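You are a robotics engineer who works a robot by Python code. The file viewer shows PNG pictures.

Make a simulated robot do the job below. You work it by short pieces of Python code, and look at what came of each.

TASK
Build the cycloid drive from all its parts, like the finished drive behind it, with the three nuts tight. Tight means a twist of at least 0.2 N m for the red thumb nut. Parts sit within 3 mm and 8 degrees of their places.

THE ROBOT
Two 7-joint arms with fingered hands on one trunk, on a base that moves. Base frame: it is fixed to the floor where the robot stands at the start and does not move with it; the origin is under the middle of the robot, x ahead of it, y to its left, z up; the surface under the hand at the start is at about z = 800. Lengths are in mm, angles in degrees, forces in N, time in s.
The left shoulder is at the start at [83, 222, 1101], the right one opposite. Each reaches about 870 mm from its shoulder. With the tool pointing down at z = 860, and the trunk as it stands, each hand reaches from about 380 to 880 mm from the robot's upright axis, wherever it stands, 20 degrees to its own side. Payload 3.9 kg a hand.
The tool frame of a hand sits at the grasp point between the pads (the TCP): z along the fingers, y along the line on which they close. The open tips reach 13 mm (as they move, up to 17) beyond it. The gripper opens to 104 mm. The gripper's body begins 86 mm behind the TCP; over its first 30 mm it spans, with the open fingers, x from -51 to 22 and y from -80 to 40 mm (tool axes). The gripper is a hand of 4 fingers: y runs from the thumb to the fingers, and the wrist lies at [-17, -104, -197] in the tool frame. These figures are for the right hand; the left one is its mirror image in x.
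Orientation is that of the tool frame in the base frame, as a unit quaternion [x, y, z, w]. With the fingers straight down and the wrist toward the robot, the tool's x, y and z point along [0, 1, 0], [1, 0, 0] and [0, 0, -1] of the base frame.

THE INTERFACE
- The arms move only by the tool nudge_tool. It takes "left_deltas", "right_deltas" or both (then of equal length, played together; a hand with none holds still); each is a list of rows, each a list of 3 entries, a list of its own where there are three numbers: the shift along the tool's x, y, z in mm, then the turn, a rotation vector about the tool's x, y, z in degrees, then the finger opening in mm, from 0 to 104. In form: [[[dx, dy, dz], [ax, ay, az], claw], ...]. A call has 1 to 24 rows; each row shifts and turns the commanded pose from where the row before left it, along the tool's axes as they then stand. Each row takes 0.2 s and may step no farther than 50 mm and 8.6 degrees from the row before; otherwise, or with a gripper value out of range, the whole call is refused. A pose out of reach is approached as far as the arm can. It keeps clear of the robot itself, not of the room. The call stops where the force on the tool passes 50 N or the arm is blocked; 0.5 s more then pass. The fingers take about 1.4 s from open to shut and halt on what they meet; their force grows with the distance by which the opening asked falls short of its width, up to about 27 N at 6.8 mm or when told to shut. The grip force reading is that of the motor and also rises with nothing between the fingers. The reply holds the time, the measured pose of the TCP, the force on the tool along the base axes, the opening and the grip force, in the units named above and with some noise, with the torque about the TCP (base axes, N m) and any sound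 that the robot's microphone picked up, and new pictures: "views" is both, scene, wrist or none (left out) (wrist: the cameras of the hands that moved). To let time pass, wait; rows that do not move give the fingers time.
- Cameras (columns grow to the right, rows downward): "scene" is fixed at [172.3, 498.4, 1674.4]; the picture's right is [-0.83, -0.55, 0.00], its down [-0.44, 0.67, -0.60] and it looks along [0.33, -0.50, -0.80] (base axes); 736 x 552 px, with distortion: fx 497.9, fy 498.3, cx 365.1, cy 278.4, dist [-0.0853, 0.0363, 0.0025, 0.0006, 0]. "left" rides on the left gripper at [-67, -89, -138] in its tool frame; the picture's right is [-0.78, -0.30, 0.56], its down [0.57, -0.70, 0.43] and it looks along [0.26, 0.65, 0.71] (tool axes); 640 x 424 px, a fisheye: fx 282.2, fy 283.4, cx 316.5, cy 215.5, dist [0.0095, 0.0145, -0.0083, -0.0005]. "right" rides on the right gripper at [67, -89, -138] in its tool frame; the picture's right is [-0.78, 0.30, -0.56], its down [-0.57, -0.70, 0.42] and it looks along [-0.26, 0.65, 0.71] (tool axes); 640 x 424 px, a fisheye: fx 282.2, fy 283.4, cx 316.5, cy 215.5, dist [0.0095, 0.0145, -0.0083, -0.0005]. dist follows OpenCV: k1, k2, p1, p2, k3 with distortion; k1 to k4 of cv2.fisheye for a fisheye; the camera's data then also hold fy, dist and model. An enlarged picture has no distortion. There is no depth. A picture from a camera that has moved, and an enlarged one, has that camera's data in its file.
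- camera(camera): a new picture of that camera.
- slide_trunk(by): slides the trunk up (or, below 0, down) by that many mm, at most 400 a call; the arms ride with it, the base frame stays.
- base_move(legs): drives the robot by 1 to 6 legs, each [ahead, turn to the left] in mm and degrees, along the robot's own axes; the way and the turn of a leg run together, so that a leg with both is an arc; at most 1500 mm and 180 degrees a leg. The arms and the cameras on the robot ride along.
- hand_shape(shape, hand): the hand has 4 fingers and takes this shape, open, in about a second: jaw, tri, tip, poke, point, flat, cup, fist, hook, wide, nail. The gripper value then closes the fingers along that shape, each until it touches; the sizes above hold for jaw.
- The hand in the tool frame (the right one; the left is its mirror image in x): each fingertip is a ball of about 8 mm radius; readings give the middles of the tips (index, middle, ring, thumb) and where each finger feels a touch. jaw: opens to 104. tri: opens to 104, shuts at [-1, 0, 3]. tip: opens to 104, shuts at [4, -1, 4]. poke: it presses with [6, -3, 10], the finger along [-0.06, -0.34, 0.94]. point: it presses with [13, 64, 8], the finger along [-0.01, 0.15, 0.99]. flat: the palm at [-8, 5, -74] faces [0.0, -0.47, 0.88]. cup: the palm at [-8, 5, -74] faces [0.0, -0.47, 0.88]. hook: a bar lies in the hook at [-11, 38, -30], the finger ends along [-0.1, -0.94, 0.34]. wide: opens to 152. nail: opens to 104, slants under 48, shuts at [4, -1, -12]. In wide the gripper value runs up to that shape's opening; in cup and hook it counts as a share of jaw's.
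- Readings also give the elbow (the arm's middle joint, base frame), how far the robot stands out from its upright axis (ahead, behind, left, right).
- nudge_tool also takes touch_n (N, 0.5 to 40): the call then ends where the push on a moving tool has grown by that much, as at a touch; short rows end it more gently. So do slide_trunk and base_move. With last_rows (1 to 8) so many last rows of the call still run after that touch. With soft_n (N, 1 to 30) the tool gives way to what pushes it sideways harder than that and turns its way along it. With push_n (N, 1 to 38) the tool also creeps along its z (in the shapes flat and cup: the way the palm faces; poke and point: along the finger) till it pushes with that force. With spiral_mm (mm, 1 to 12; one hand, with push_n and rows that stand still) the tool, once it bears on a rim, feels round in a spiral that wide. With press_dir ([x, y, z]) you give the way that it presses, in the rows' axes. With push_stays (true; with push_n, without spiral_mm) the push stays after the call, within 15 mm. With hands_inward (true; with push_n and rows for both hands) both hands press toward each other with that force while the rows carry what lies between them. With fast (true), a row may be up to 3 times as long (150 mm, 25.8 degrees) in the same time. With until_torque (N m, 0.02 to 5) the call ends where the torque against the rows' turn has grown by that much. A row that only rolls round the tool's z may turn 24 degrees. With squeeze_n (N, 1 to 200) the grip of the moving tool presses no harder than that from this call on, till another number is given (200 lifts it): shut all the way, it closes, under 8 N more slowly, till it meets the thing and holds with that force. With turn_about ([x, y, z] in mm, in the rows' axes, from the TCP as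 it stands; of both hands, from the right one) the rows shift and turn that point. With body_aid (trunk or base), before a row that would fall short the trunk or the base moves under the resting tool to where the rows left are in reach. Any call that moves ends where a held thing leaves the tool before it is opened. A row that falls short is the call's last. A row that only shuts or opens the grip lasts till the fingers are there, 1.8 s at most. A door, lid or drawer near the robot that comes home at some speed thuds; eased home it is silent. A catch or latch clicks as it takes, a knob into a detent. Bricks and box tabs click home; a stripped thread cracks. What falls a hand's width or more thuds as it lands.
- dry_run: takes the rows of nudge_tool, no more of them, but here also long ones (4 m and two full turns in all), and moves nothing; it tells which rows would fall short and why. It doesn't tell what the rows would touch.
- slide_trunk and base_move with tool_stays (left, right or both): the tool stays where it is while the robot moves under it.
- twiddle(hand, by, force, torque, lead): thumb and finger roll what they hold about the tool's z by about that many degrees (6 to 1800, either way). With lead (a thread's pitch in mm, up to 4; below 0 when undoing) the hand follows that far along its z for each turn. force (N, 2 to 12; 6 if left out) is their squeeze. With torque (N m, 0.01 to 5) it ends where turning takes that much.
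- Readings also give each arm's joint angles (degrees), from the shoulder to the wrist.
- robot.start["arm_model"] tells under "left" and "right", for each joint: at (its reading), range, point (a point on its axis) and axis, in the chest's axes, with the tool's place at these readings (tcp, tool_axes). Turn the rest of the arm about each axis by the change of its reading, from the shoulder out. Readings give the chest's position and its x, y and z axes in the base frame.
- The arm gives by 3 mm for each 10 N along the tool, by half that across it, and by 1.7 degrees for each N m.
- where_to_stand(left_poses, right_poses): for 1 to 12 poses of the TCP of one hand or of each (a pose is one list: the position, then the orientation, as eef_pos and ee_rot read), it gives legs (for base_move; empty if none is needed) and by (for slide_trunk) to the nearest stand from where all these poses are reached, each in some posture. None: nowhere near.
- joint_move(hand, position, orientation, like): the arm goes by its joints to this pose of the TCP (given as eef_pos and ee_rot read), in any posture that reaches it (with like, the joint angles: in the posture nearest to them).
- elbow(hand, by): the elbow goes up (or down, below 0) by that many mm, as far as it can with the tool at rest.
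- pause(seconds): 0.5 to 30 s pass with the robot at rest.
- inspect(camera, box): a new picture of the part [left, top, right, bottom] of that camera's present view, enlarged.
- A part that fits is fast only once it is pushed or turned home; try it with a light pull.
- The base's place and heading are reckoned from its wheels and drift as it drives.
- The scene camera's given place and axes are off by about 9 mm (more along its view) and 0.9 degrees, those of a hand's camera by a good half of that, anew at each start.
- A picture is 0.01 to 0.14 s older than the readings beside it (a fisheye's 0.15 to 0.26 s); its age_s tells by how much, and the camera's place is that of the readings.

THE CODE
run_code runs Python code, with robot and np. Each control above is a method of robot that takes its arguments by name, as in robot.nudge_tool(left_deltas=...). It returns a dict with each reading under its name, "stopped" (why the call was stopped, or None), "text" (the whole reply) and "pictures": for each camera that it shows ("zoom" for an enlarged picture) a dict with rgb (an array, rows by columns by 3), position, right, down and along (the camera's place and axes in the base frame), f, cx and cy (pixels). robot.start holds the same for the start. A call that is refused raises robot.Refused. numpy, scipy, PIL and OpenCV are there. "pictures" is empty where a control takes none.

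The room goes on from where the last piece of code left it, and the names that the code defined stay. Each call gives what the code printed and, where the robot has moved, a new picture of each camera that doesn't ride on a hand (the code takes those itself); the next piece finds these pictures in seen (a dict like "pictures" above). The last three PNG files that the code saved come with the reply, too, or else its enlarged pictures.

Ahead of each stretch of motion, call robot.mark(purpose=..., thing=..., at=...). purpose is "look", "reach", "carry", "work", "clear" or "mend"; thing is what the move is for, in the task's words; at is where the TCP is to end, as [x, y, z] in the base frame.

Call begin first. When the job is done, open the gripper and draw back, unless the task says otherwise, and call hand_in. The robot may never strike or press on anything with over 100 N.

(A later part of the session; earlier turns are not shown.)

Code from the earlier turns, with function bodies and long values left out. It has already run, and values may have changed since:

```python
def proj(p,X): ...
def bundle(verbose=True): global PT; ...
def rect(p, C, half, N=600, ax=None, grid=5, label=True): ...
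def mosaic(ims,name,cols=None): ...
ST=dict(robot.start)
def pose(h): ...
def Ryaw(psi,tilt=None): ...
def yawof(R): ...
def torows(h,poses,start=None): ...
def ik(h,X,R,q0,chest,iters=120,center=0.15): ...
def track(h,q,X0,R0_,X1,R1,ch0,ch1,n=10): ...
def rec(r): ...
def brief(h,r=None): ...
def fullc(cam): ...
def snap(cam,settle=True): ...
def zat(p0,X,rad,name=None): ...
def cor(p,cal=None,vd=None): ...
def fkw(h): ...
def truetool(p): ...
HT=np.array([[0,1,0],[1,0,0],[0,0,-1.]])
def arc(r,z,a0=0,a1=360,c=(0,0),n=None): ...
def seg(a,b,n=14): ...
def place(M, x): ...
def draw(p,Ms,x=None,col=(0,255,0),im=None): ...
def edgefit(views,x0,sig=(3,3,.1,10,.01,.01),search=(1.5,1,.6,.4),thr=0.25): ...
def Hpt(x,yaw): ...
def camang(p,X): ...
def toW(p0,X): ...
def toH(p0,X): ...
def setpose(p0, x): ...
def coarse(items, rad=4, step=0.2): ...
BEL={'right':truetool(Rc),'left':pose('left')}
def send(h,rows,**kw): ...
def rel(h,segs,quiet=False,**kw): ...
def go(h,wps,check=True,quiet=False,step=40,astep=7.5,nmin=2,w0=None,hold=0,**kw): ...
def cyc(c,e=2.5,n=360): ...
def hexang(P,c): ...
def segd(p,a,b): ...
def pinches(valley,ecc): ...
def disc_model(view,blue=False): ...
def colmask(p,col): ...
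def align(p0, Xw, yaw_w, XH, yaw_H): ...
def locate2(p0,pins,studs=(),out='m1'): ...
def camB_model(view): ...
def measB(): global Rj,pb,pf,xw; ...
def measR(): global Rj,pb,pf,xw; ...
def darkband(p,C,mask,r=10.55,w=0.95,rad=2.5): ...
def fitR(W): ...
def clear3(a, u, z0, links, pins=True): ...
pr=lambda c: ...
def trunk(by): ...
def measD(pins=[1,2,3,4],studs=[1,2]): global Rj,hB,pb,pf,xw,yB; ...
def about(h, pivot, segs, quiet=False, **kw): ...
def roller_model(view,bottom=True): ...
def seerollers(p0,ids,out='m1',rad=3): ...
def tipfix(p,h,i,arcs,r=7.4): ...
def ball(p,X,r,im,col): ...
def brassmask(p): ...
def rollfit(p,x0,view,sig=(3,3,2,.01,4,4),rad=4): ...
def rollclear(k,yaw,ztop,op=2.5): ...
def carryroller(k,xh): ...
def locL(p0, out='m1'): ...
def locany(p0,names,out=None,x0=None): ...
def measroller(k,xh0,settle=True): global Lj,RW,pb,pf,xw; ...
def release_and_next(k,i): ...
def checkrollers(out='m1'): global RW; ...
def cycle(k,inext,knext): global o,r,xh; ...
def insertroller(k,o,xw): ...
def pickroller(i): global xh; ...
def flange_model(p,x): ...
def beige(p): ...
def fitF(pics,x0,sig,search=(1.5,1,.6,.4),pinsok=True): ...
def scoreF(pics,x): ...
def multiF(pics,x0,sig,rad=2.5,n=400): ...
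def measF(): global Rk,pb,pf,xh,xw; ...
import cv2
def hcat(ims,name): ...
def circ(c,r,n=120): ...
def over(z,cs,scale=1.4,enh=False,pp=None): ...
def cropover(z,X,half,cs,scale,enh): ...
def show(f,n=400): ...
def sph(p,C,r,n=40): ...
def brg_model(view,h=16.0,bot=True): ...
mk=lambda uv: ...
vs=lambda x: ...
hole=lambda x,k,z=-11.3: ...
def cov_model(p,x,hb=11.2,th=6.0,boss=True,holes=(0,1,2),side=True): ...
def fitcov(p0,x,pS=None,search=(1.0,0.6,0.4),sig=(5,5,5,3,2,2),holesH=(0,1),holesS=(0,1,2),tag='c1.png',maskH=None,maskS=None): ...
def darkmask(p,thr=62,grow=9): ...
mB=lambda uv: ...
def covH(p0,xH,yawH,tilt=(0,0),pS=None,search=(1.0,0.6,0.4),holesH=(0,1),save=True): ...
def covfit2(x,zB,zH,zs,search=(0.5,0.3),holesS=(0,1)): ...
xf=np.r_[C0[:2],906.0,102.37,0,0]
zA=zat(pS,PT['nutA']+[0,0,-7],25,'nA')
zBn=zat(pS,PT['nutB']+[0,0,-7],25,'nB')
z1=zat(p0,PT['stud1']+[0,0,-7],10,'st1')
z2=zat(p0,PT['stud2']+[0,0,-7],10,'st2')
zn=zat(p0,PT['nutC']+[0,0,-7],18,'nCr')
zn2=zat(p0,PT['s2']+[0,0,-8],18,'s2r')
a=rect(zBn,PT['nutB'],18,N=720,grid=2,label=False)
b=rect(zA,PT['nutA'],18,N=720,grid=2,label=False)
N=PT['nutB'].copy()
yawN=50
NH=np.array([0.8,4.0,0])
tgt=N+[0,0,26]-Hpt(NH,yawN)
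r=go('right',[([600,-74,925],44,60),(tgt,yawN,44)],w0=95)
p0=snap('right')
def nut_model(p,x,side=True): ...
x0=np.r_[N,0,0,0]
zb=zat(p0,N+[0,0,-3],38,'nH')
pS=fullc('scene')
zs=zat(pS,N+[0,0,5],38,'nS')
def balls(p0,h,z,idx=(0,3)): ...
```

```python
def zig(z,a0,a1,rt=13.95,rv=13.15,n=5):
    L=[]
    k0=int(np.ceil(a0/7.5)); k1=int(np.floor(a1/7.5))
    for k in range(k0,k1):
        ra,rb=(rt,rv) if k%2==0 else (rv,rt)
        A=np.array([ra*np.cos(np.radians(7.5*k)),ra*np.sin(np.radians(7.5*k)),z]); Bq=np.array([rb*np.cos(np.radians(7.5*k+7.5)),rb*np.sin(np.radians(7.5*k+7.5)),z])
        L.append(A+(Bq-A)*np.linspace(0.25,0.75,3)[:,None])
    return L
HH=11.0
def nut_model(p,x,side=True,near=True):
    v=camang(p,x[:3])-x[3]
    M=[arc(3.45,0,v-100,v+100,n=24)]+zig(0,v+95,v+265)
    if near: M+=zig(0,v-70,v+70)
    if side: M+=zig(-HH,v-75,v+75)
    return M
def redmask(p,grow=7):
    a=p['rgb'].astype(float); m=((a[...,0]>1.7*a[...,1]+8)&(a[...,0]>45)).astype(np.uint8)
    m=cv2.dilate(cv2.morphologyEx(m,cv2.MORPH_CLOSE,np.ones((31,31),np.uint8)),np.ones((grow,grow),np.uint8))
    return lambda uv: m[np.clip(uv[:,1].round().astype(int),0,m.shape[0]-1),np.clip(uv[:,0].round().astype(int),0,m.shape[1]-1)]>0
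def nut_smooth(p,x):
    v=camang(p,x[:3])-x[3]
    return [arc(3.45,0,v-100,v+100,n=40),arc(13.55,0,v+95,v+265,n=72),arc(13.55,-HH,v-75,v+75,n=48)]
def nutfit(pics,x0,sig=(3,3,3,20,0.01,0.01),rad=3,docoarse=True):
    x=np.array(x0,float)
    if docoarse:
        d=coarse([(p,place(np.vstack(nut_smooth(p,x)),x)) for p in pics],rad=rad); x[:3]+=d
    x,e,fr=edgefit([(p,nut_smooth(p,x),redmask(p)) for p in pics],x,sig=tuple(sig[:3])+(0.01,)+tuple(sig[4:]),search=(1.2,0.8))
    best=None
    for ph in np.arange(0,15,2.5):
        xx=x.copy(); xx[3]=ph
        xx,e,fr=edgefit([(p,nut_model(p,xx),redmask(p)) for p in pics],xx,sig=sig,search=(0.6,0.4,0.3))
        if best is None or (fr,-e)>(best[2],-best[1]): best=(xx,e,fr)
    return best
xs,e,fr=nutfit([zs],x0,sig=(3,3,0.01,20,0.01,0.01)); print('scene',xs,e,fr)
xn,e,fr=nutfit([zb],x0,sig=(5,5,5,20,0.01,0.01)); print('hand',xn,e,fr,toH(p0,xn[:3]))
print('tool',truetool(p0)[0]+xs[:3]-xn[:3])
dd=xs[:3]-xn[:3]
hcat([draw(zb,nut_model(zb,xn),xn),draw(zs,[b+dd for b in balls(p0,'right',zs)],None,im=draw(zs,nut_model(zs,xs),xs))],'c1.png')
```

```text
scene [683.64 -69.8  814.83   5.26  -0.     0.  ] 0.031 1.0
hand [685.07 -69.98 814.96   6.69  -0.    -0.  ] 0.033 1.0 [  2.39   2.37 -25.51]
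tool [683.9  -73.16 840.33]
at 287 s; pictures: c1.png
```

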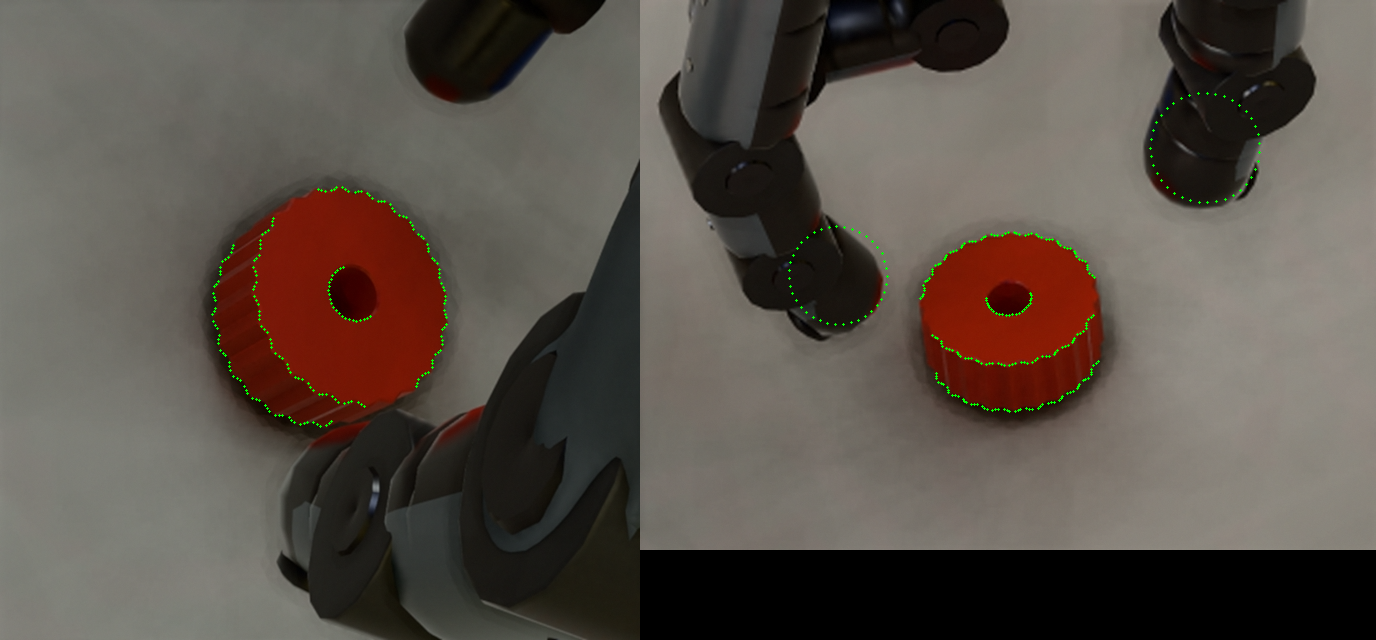

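```python
BEL['right']=(truetool(p0)[0]+xs[:3]-xn[:3],BEL['right'][1])
d=Hpt(np.array([1.2,-2.0,0]),yawN)
r=rel('right',[(d+[0,0,-14],0,41,2),([0,0,-11.6],0,38,2)],touch_n=3)
r=rel('right',[([0,0,0],0,0,3)],squeeze_n=6)
p0=snap('right'); setpose(p0,BEL['right'][0])
zb=zat(p0,N+[0,0,-3],32,'nH')
pS=fullc('scene'); zs=zat(pS,N+[0,0,0],32,'nS')
xs2,e,fr=nutfit([zs],xs,sig=(3,3,0.01,20,2,2)); print('scene',xs2,e,fr)
xn,e,fr=nutfit([zb],xs2,sig=(5,5,5,20,2,2)); print('hand',xn,e,fr,toH(p0,xn[:3]))
print(ST['right_touch'],ST['right_fingertips'])
hcat([draw(zb,nut_model(zb,xn),xn),draw(zs,nut_model(zs,xs2),xs2)],'c1.png')
```

```text
t=288.6 right pos [688.5 -72.6 813.7] yaw 49.65 z-axis [-0.11  0.04] w 38.2 gf 0.1 F [-0.8, 0.4, -0.9] M [0.07, 0.04, -0.02] stop: None
   tips [[8.2, 26.8, 3.0], [-10.8, -3.7, -45.9], [-30.0, -6.8, -54.4], [0.6, -27.2, 2.9]] q [48.8, 27.5, -49.8, 65.2, 64.3, -48.5, -16.4] chest 1222.3
    {"right joints allow a turn about the tool's z of": [110.0, -30.0]}
   belief [686.2  -73.53 814.73] 50.00
t=290.5 right pos [688.9 -72.2 813.9] yaw 49.65 z-axis [0.04 0.11] w 23.8 gf 6.1 F [-0.2, 0.6, -1.1] M [0.0, -0.04, 0.0] stop: None
   tips [[8.2, 17.3, 4.5], [-11.2, -3.0, -53.6], [-30.8, -6.9, -61.4], [-1.1, -19.0, 2.3]] q [48.9, 27.4, -49.8, 65.1, 64.3, -48.5, -16.4] chest 1222.3
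    {'left_mean force': [-0.1, -0.35, 0.0], 'right_mean force': [-0.03, -0.17, -0.11], 'right_touch': [[7.9, 13.1, 3.6], None, None, [0.4, -14.1, 2.3]], "right joints allow a turn about the tool's z of": [110.0, -30.0]}
   belief [686.2  -73.53 814.73] 50.00
scene [683.47 -70.72 814.82  10.24  -1.18  -0.4 ] 0.031 0.99
hand [682.53 -69.77 814.01   9.41  -1.4   -0.96] 0.032 0.99 [ 0.5   5.23 -0.72]
[[8.5, 12.3, 3.9], None, None, [1.1, -12.9, 2.6]] [[8.2, 17.3, 4.5], [-11.0, -2.8, -56.7], [-30.4, -5.1, -63.9], [0.3, -21.3, 2.0]]
at 291 s; pictures: scene, nH.png, nS.png, c1.png
```

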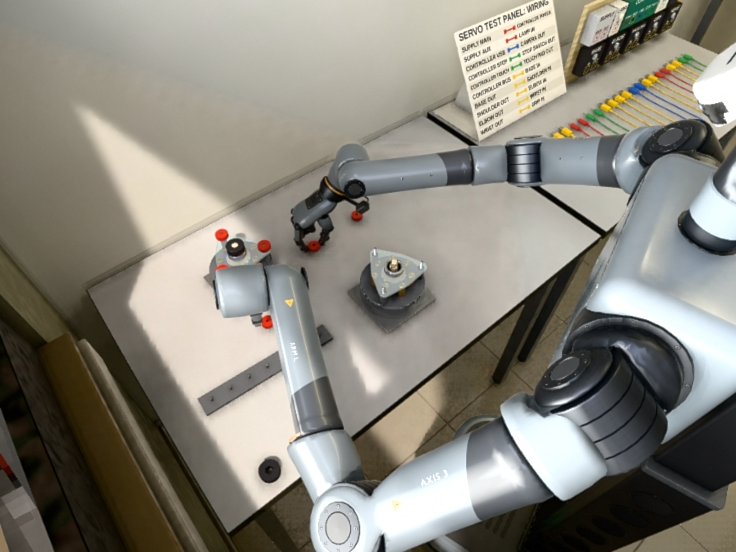

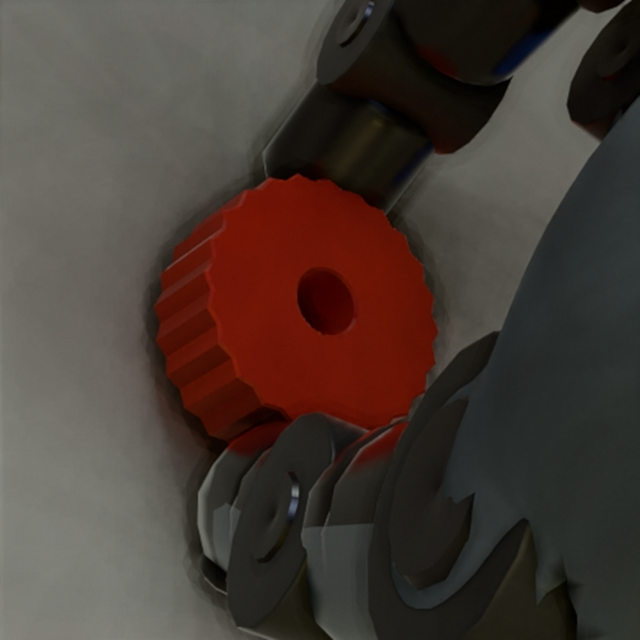

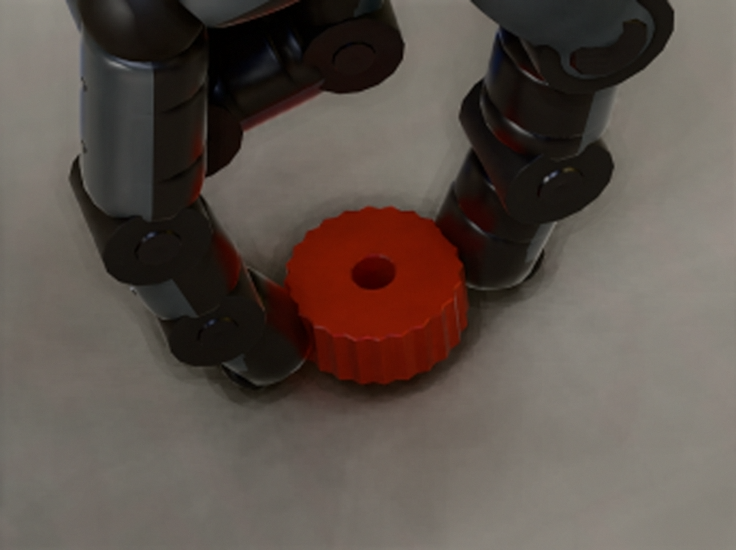

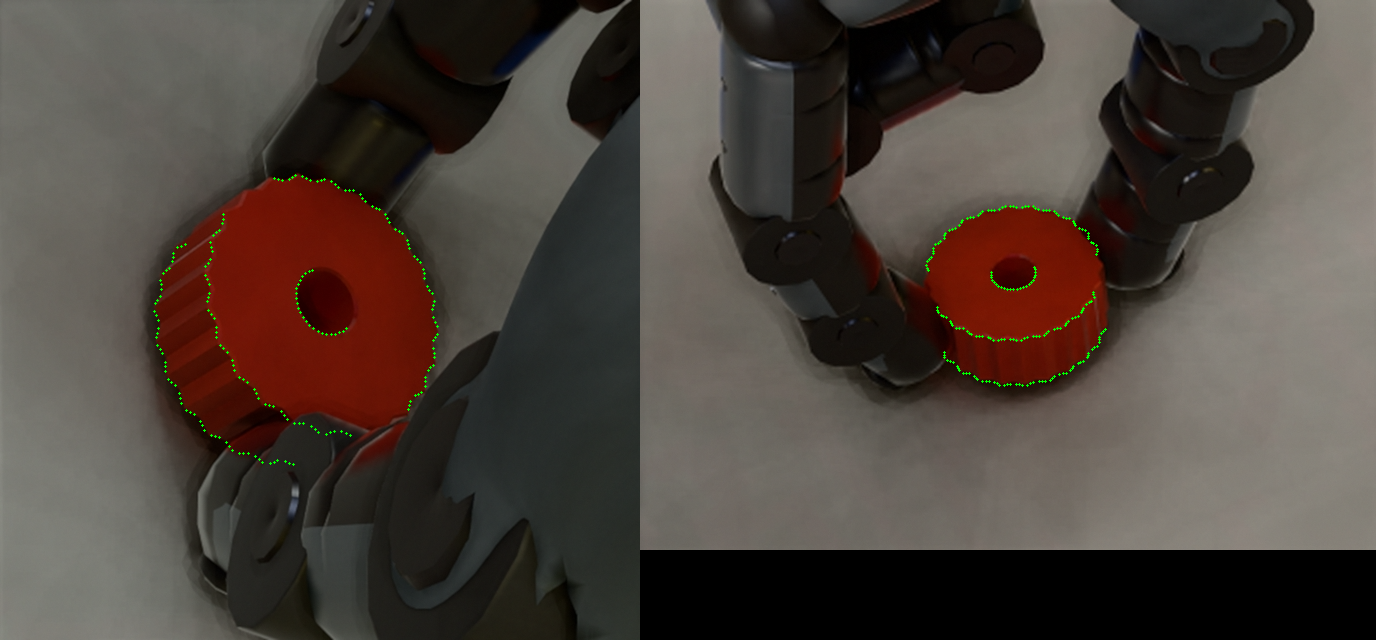

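```python
SD=PT['stud0'].copy()
NH=np.array([0.5,5.2,-0.7]); yawP=66
robot.mark(purpose='carry',thing='red thumb nut',at=[float(v) for v in (SD+[0,0,14]).round(1)])
tgt=SD+[0,0,15.2+5]-Hpt(NH,yawP)
P0=BEL['right'][0]
r=go('right',[(P0+[-2,0,22],50,0),([615,-74,915],57,0),([550,-73,938],63,0),(tgt,yawP,0)],step=30,w0=0)
p0=snap('right')
locany(p0,['pin3','pin4','pin5','pin2','stud1','stud2'],out='m1')
print(BEL['right'][0], ST['right_touch'])
Xn=toW(p0,NH)[0]
zb=zat(p0,Xn+[0,0,-10],34,'nH')
pS=fullc('scene'); zs=zat(pS,Xn+[0,0,-12],32,'nS')
xn,e,fr=nutfit([zb,zs],np.r_[Xn,0,-1,-1],sig=(3,3,3,20,4,4)); print('both',xn,e,fr,toH(p0,xn[:3]))
bot=place(np.array([[0,0,-15.2]]),xn)[0]; print('to stud',SD-bot)
hcat([draw(zb,[circ(SD,2.3,24)],None,col=(255,255,0),im=draw(zb,nut_model(zb,xn),xn)),draw(zs,[circ(SD,2.3,24)],None,col=(255,255,0),im=draw(zs,nut_model(zs,xn),xn))],'c1.png')
```

```text
t=293.4 right pos [525.8 -70.8 930.8] yaw 65.76 z-axis [0.02 0.11] w 23.2 gf 5.3 F [-0.1, 0.2, 0.1] M [-0.03, 0.01, 0.0] stop: None
   tips [[7.5, 17.1, 4.0], [-10.6, -2.1, -58.5], [-30.4, -5.1, -63.9], [0.3, -21.3, 2.0]] q [35.8, 51.5, -42.9, 116.7, 68.0, -62.7, -8.0] chest 1225.2
    {'right_touch': [[7.6, 12.5, 3.7], None, None, [1.2, -15.2, 3.9]], "right joints allow a turn about the tool's z of": [100.0, -180.0]}
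   belief [521.49 -72.64 929.9 ] 66.00
right located by ['r3', 'r4', 'r5', 'stud1', 'stud2'] cost 0.9 [523.94 -73.09 931.08]
[523.94 -73.09 931.08] [[7.7, 11.2, 3.5], None, None, [1.1, -13.5, 3.2]]
both [518.95 -70.97 931.34  10.31  -1.05  -0.49] 0.058 0.93 [-0.11  5.42  0.26]
to stud [-2.14  1.18 -7.14]
at 294 s; pictures: scene, nH.png, nS.png, c1.png
```

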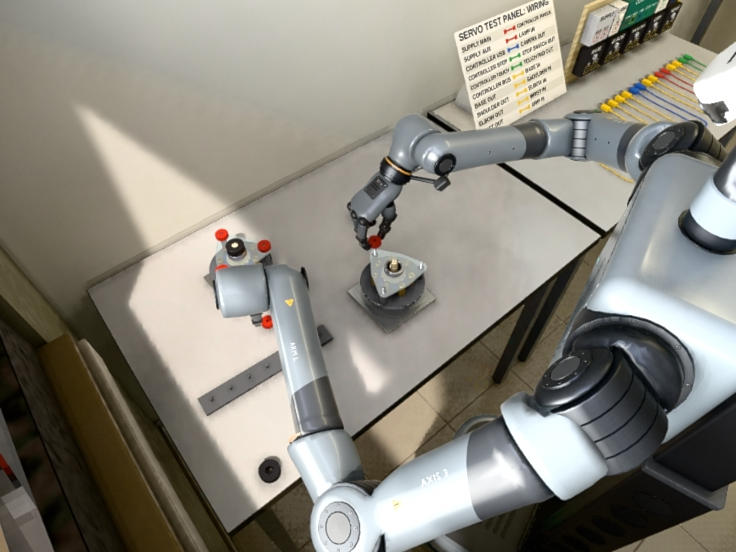

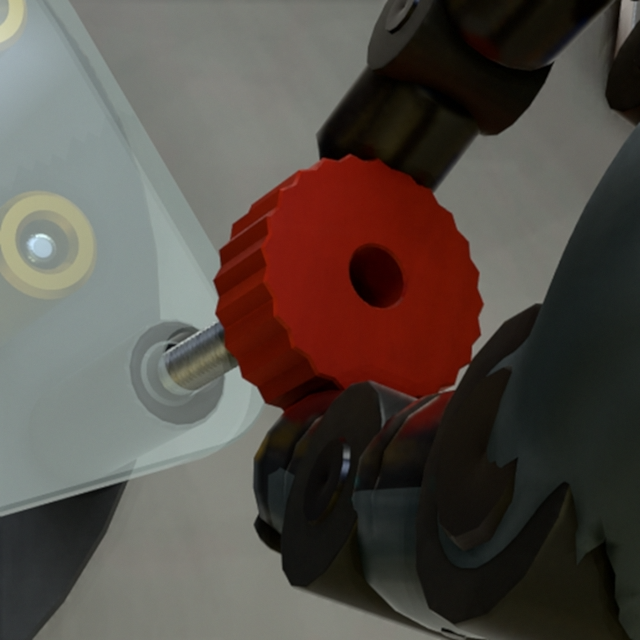

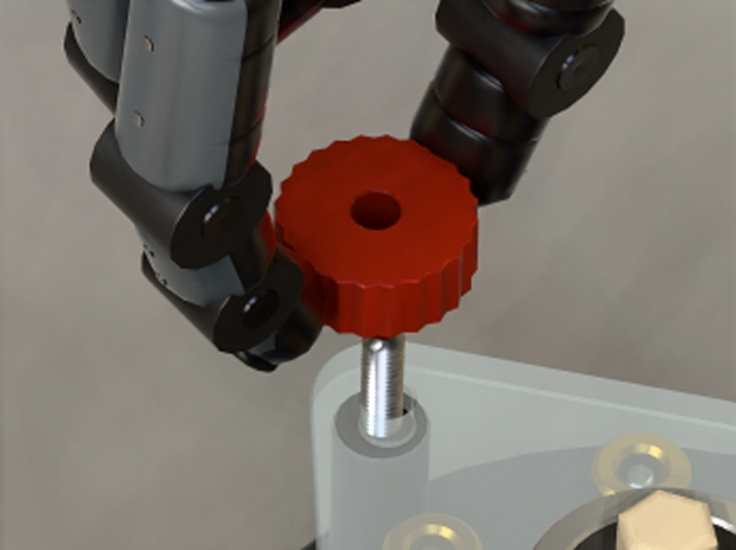

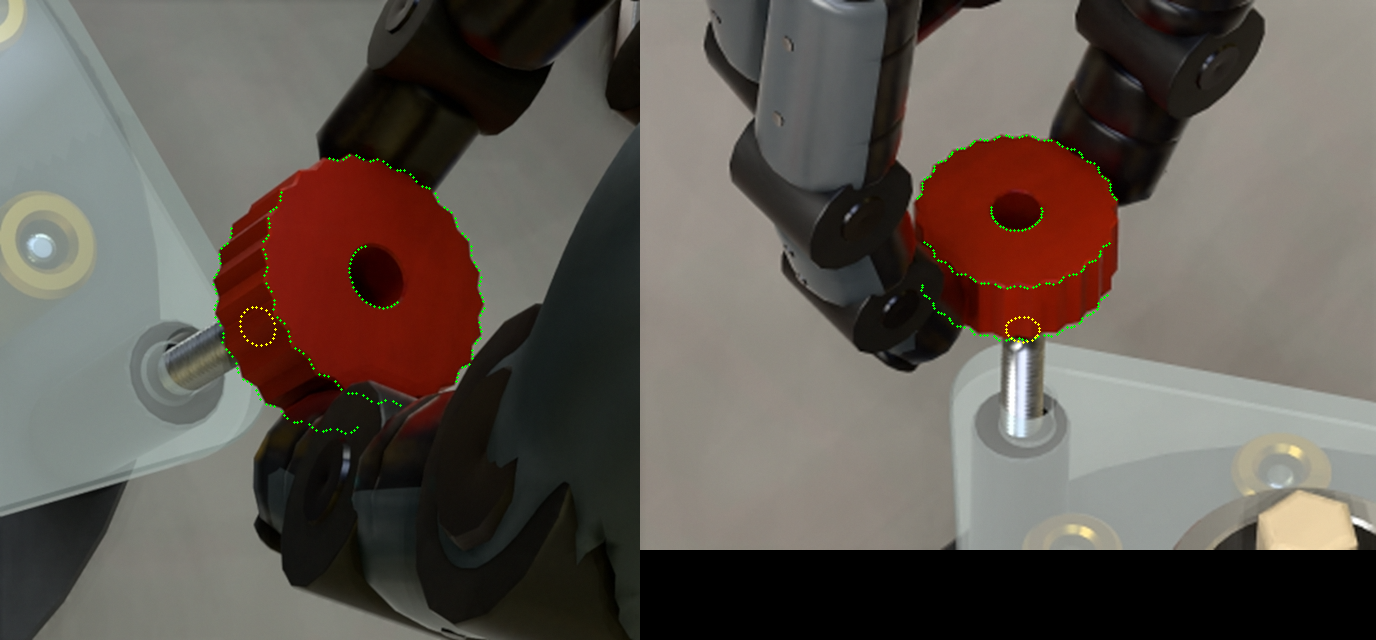

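```python
def post_model(p,X):
    v=camang(p,X); s=np.array([-np.sin(np.radians(v)),np.cos(np.radians(v)),0])
    return [arc(7.0,-20,v-115,v+115,n=50), seg(s*2.95+[0,0,-12],s*2.95+[0,0,-6],10), seg(-s*2.95+[0,0,-12],-s*2.95+[0,0,-6],10)]
for z in (zb,zs):
    print(edgefit([(z,post_model(z,SD))],np.r_[SD,0,0,0],sig=(2,2,0.01,0.01,0.01,0.01),search=(0.6,0.4),thr=0.15))
zt=zat(p0,SD+[0,0,-10],8,'thr')
q=cor(zt); v=camang(zt,SD); u=np.array([np.cos(np.radians(v)),np.sin(np.radians(v)),0])
zz=np.arange(895.5,904,0.02)
from scipy.ndimage import map_coordinates,gaussian_filter1d
prof=0
for da in (-30,-15,0,15,30):
    u=np.array([np.cos(np.radians(v+da)),np.sin(np.radians(v+da)),0])
    P=np.c_[np.full(len(zz),SD[0]+2.9*u[0]),np.full(len(zz),SD[1]+2.9*u[1]),zz]
    uv=proj(q,P); g=map_coordinates(zt['rgb'].astype(float).mean(2),[uv[:,1],uv[:,0]],order=1)
    g=g-gaussian_filter1d(g,60)
    fs=np.arange(0.3,3,0.01); A=np.abs(np.exp(-2j*np.pi*fs[:,None]*zz[None])@(g*np.hanning(len(g))))
    prof=prof+A
print('pitch',1/fs[prof.argmax()])
hcat([draw(zb,post_model(zb,SD),np.r_[SD,0,0,0]),zt['rgb']],'c1.png')
```

```text
(array([517.34, -69.88, 909.  ,  -0.  ,   0.  ,   0.  ]), 0.085, 0.69)
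(array([517.17, -70.63, 909.  ,  -0.  ,  -0.  ,  -0.  ]), 0.048, 0.71)
pitch 0.9999999999999993
at 294 s; pictures: thr.png, c1.png
```

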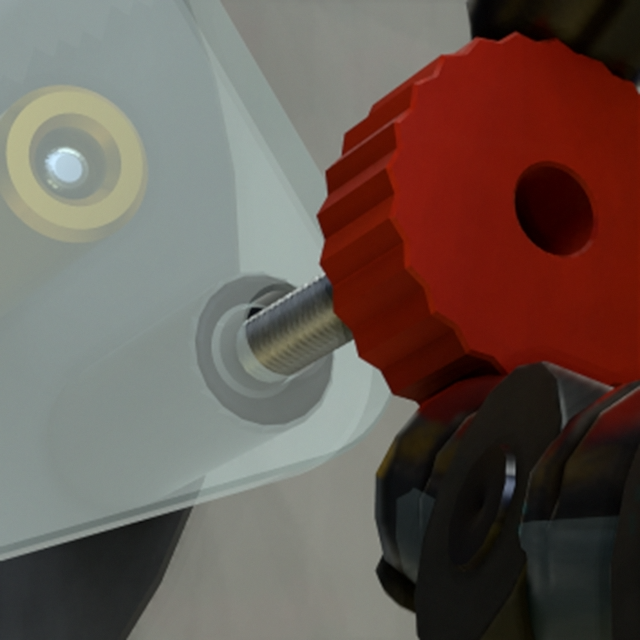

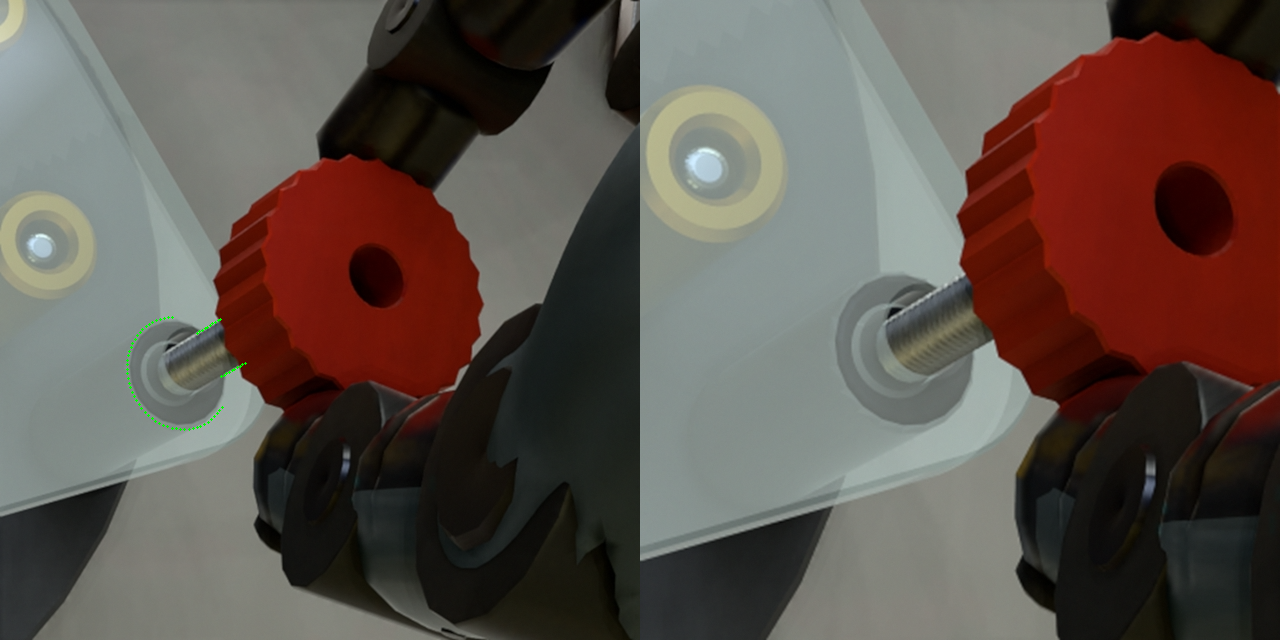

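```python
r=about('right',bot,[([-2.1,1.15,-3.5],[1.0,0.5,0],0,2),([0,0,-15],[0,0,0],0,10)],touch_n=2.5)
def looknut(h,SD,NH,name='c1.png',sig=(3,3,3,20,4,4),x0=None,names=None,useS=True):
    p0=snap(h)
    if names: locany(p0,names,out='m1')
    else: setpose(p0,BEL[h][0])
    Xn=toW(p0,NH)[0] if x0 is None else np.array(x0[:3])
    zb=zat(p0,Xn+[0,0,-8],32,'nH')
    pS=fullc('scene'); zs=zat(pS,Xn+[0,0,-10],32,'nS')
    xn,e,fr=nutfit([zb,zs] if useS else [zb],np.r_[Xn,0,0,0],sig=sig)
    bot=place(np.array([[0,0,-15.2]]),xn)[0]
    print('nut',xn,e,fr,'H',toH(p0,xn[:3]),'bottom-stud',bot-SD)
    print('force',ST[h+'_mean force'],'touch',ST.get(h+'_touch'),'pos',pose(h)[0])
    hcat([draw(zb,nut_model(zb,xn),xn),draw(zs,nut_model(zs,xn),xn)],name)
    return p0,xn,zb,zs
NH=np.array([-0.1,5.4,0.26])
p0,xn,zb,zs=looknut('right',SD,NH,names=['pin3','pin4','pin5','pin2','stud1','stud2'])
```

```text
t=297.1 right pos [523.9 -71.5 911.1] yaw 65.87 z-axis [-0.43  1.26] w 23.3 gf 5.7 F [0.9, -0.2, 1.6] M [-0.03, -0.01, -0.02] stop: stopped in row 12 (right hand): the force on the tool changed by as much as was asked; the commanded pose now lies on the row's line, as far along as the tool got
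   tips [[7.5, 17.1, 4.0], [-10.6, -2.1, -58.5], [-30.4, -5.1, -63.9], [0.3, -21.3, 2.0]] q [34.0, 50.9, -43.7, 115.7, 67.3, -60.4, -9.3] chest 1225.2
    {'right_touch': [[8.1, 11.7, 3.6], None, None, [0.8, -14.6, 2.7]], "right joints allow a turn about the tool's z of": [110.0, -180.0], 'stopped in row 12 (right hand)': "the force on the tool changed by as much as was asked; the commanded pose now lies on the row's line, as far along as the tool got"}
right located by ['r3', 'r4', 'r5', 'stud1', 'stud2'] cost 1.0 [521.81 -72.29 913.6 ]
nut [516.74 -69.99 913.84  -2.9   -0.13  -0.5 ] 0.038 0.92 H [0.02 5.57 0.18] bottom-stud [ -0.06   0.04 -10.36]
force [0.82, 0.36, 1.18] touch [[7.7, 12.1, 4.1], None, None, [0.9, -14.8, 2.6]] pos [524.1 -71.6 911.1]
at 298 s; pictures: scene, nH.png, nS.png, c1.png
```

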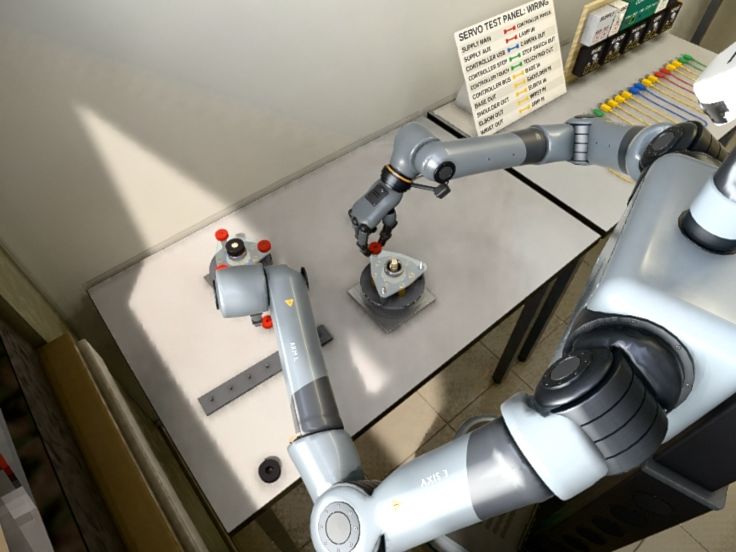

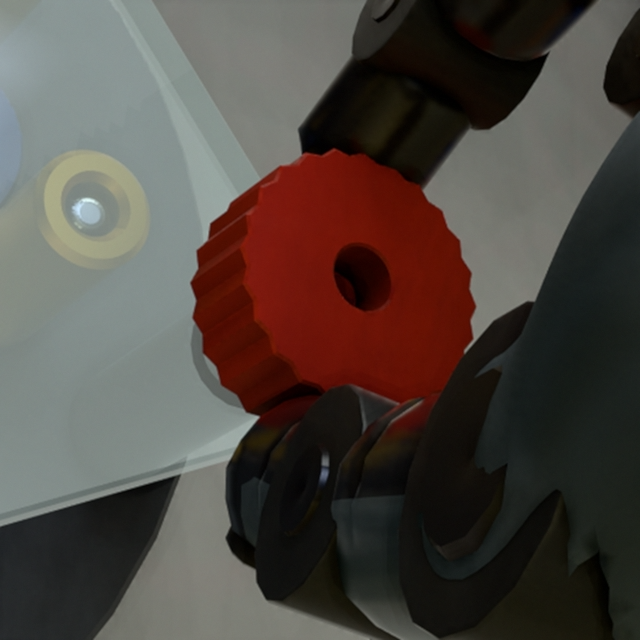

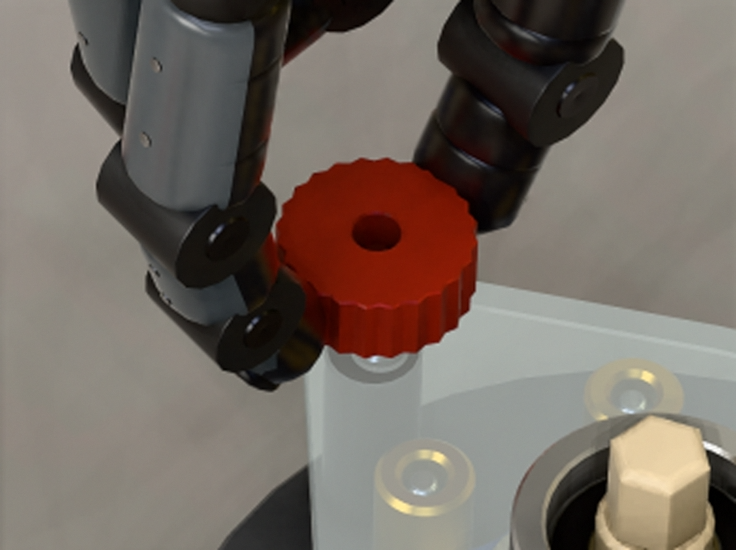

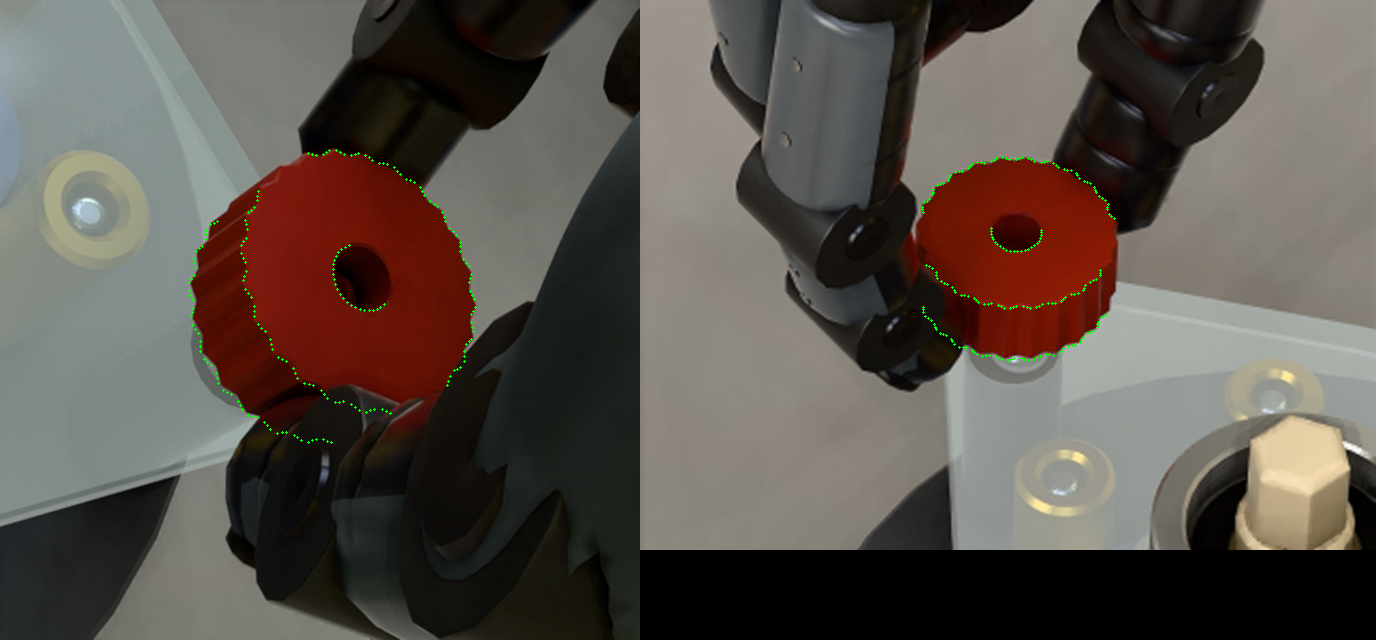

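```python
robot.mark(purpose='work',thing='red thumb nut',at=[float(v) for v in (BEL['right'][0]+[0,0,-3.7]).round(1)])
z0=pose('right')[0].copy()
r=rec(robot.twiddle(hand='right',by=400,force=6,torque=0.3,lead=1.0))
print(r['text'])
dz=pose('right')[0]-z0; print(dz)
BEL['right']=(BEL['right'][0]+[0,0,dz[2]],BEL['right'][1])
p0,xn,zb,zs=looknut('right',SD,NH,names=['pin3','pin4','pin5','pin2','stud1','stud2'],x0=np.r_[SD[:2],912.8])
```

```text
t: 336.1
left_eef_pos: [632.7, 183.4, 908.8]
left_ee_rot: [0.867, 0.498, 0.001, 0.003]
left_wrist_force: [-0.3, -0.2, -0.3]
left_mean force: [-0.05, -0.04, -0.08]
left_moment: [0.01, -0.02, 0.0]
left_width: 42.8
left_grasp_force: 0.1
left_shape: tip
left_fingertips: [[-9.3, 27.8, 4.6], [11.2, -2.7, -46.3], [29.9, -6.7, -53.6], [-0.2, -29.8, 3.3]]
left_joint angles: [31.8, 47.7, -35.3, 100.9, 49.8, -60.7, 12.4]
left_elbow: [237.9, 409.4, 1070.8]
right_eef_pos: [515.6, -66.8, 912.8]
right_ee_rot: [0.535, 0.844, 0.007, -0.014]
right_wrist_force: [-0.5, 0.1, 0.0]
right_mean force: [-0.05, 0.92, 0.11]
right_moment: [-0.02, 0.02, 0.02]
right_width: 33.4
right_grasp_force: 0.0
right_shape: tip
right_fingertips: [[9.1, 22.4, 3.3], [-11.4, -3.1, -46.1], [-29.8, -6.6, -54.1], [0.0, -24.7, 1.8]]
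right_joint angles: [19.9, 35.4, -39.5, 122.3, 24.1, -76.3, 32.9]
right_elbow: [194.6, -368.3, 1002.5]
trunk travel left (down, up): [-677.0, 263.0]
robot x, y, heading: [0.0, 0.6, -0.1]
stands out: [686.0, 235.0, 490.0, 444.0]
chest position: [-1.3, -0.4, 1225.2]
chest axes: [[1.0, 0.0, -0.0002], [0.0, 1.0, 0.0], [0.0002, 0.0, 1.0]]
fingers rolled: 400.0
strokes: 6
[-8.5  4.8  1.7]
right located by ['r3', 'r4', 'r5', 'r2', 'stud1', 'stud2'] cost 1.3 [518.75 -70.28 915.63]
nut [516.4  -69.63 913.55  -1.21   1.27  -0.39] 0.043 0.97 H [-1.85  1.52 -2.13] bottom-stud [ -0.44   0.78 -10.64]
force [0.18, -0.12, -0.46] touch [[7.7, 12.1, 4.1], None, None, [0.9, -14.8, 2.6]] pos [515.6 -66.6 912.8]
at 337 s; pictures: scene, nH.png, nS.png, c1.png
```

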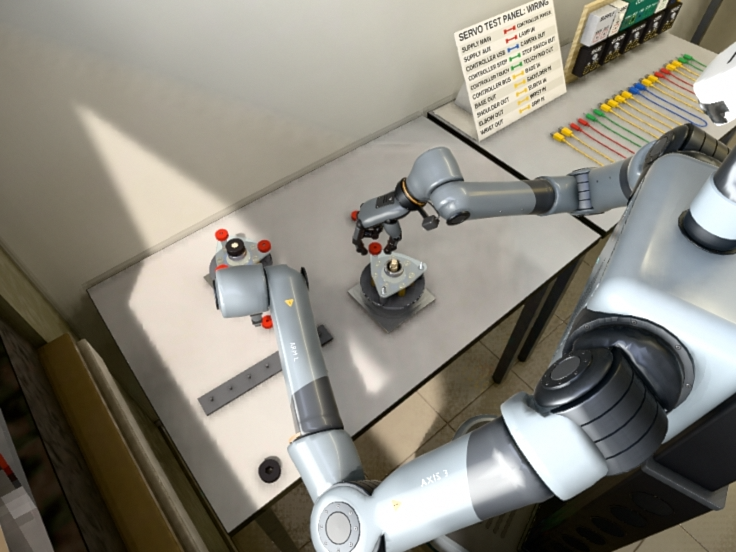

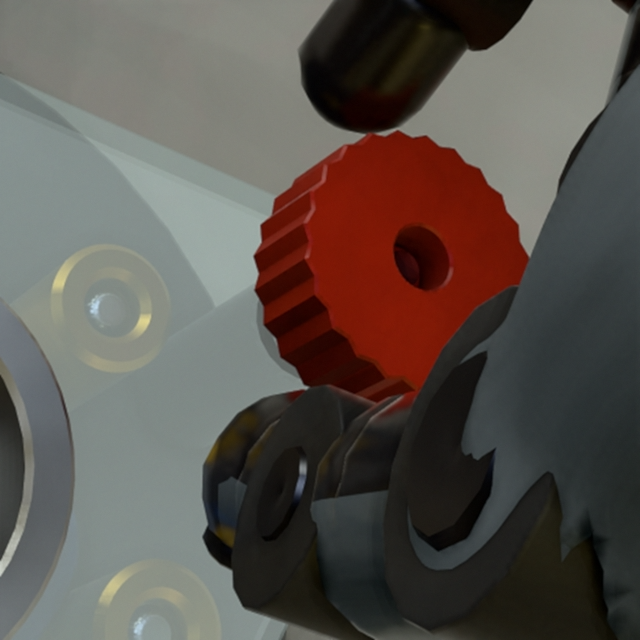

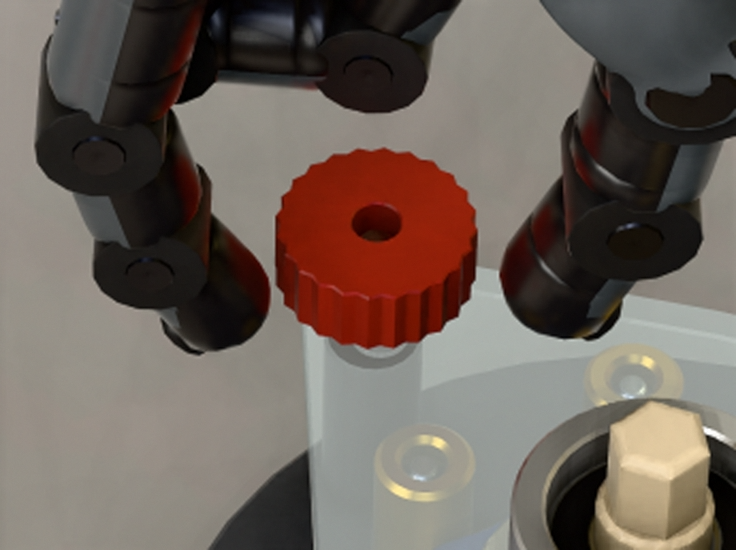

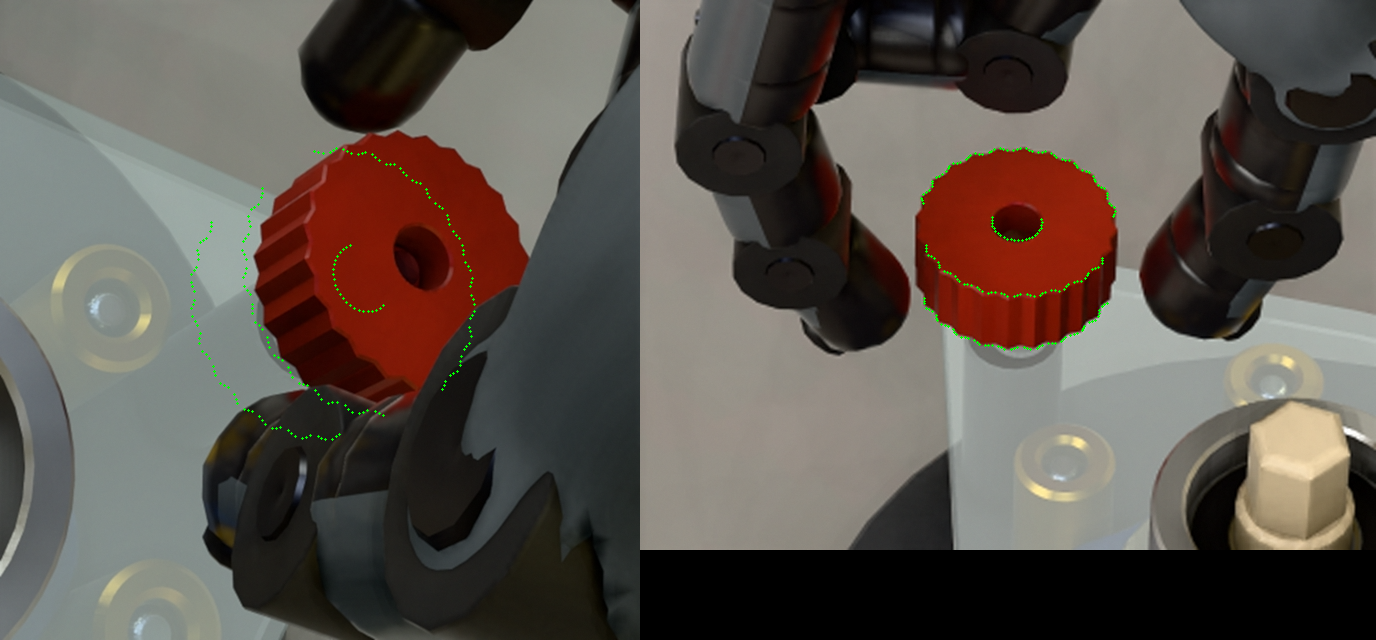

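```python
OFF=np.array([2.2,1.0,-2.0])
def syncbel(h,off=OFF):
    p,R=pose(h); BEL[h]=(p-off,R)
syncbel('right')
print(yawof(BEL['right'][1]), BEL['right'][1].as_matrix()[:,2])
p0=snap('right',settle=False)
locany(p0,['pin3','pin4','pin5','pin2','pin1','stud1','stud2'],out='m1')
Xn=np.r_[SD[:2],913.]
zb=zat(p0,Xn+[0,0,-8],32,'nH')
xs_,e,fr=nutfit([zs],np.r_[516.8,-70.05,913,0,0,0],sig=(0.01,0.01,3,20,2,2),docoarse=False); print('scene',xs_,e,fr)
xh_,e,fr=nutfit([zb],np.r_[516.8,-70.05,913,0,0,0],sig=(3,3,3,20,2,2)); print('hand',xh_,e,fr,toH(p0,xh_[:3]))
xn,e,fr=nutfit([zb,zs],np.r_[516.8,-70.05,913,0,0,0],sig=(3,3,3,20,2,2)); print('both',xn,e,fr,toH(p0,xn[:3]))
hcat([draw(zb,nut_model(zb,xn),xn),draw(zs,nut_model(zs,xn),xn)],'c1.png')
```

```text
25.26273127766735 [-0.02  0.03 -1.  ]
right located by ['r4', 'r5', 'stud1', 'stud2'] cost 1.8 [513.29 -68.61 912.33]
scene [516.8  -70.05 912.7   12.92  -0.6   -0.13] 0.033 0.99
hand [518.29 -70.15 910.59  13.1    0.15  -1.43] 0.028 0.99 [ 3.86 -3.59 -1.62]
both [516.73 -70.03 912.68  12.88  -0.57  -0.35] 0.033 0.93 [ 2.5  -2.74  0.45]
at 337 s; pictures: m1.png, nH.png, c1.png
```

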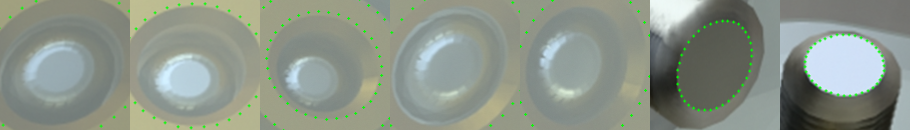

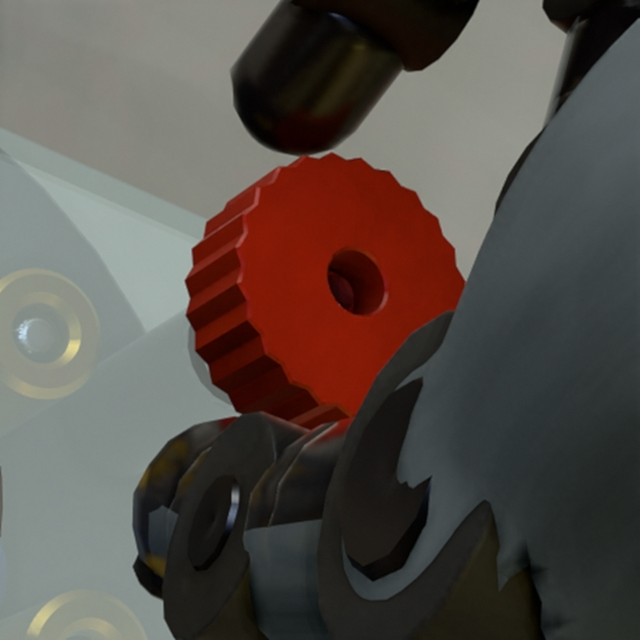

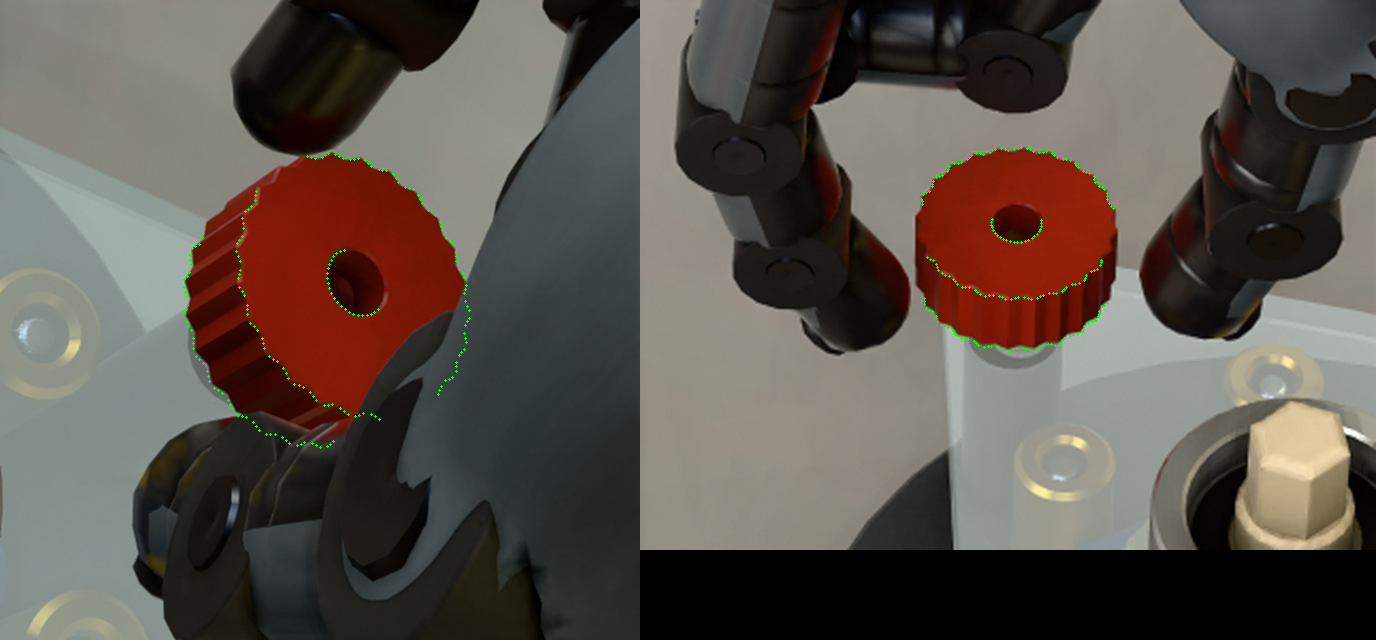

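```python
show(track); show(ik,120)
def strokeposes(axis,zTop,y0,y1,NH,n,w,pitch=0.0):
    P=[]
    for i in range(1,n+1):
        y=y0+(y1-y0)*i/n
        P.append((np.r_[axis[:2],zTop+pitch*(y-y0)/360]-Hpt(NH,y),Ryaw(y),w))
    return P
NH=np.array([0.3,4.7,0.3])
for ytop in (120,150,180,210):
    P=strokeposes(SD,912.7,25,ytop,NH,3,38)+strokeposes(SD,912.7,ytop,-10,NH,4,38)
    d=robot.dry_run(right_deltas=torows('right',P,BEL['right']))
    print(ytop,d['text'][:600].replace('\n',' | '))
```

```text
track : =>out; np linspace 0 1 n 1 + 1 None =>s; R0_ Rot from_rotvec R0_ inv R1 * as_rotvec s * * =>R; ik h np array X0 np array X1 X0 - s * + ('R', 'q') np array ch0 np array ch1 ch0 - s * + 20 0.02 UNP4 =>('q', 'e'); =>('mg', 'el'); out append ('q', 'e') ('mg', 'el') T4 out RET;

ik : np array q0 float =>q; np array X float np array chest - =>('X', 'R'); as_matrix =>Rm; range iters =>it; fk ('h', 'q') True UNP4 =>('x', 'Rt'); =>('P', 'J'); np r_ ('X', 'x') - 300 Rot from_matrix ('Rm', 'Rt') T @ as_rotvec * T2 [] =>e; np linalg norm e =>('n', 'e'); min 1 60 max n 1e-09 / * =>e; q MID - HALF / =>u; np diag 1 1 20 np abs u 12 ** * + / =>W; W J T @ np linalg inv J W @ J T @ 25 np eye 6 * + @ =>Ji; ('it', 'iters') 15 - u 7 ** center * np zeros 7 =>g; Ji e @ np eye 7 Ji J @ - g @ +

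120 every row is in reach | right fingertips at the last pose, as now bent (base frame): [[541.0, -69.0, 907.0], [513.0, -84.0, 957.0], [505.0, -102.0, 965.0], [493.0, -70.0, 909.0]]
150 every row is in reach | right fingertips at the last pose, as now bent (base frame): [[540.0, -69.0, 907.0], [512.0, -84.0, 957.0], [505.0, -102.0, 965.0], [493.0, -70.0, 909.0]]
180 every row is in reach | right fingertips at the last pose, as now bent (base frame): [[541.0, -69.0, 907.0], [513.0, -84.0, 957.0], [505.0, -102.0, 965.0], [493.0, -70.0, 909.0]]
210 every row is in reach | right fingertips at the last pose, as now bent (base frame): [[541.0, -69.0, 907.0], [513.0, -84.0, 957.0], [505.0, -102.0, 965.0], [493.0, -69.0, 909.0]]
at 337 s; pictures: scene
```

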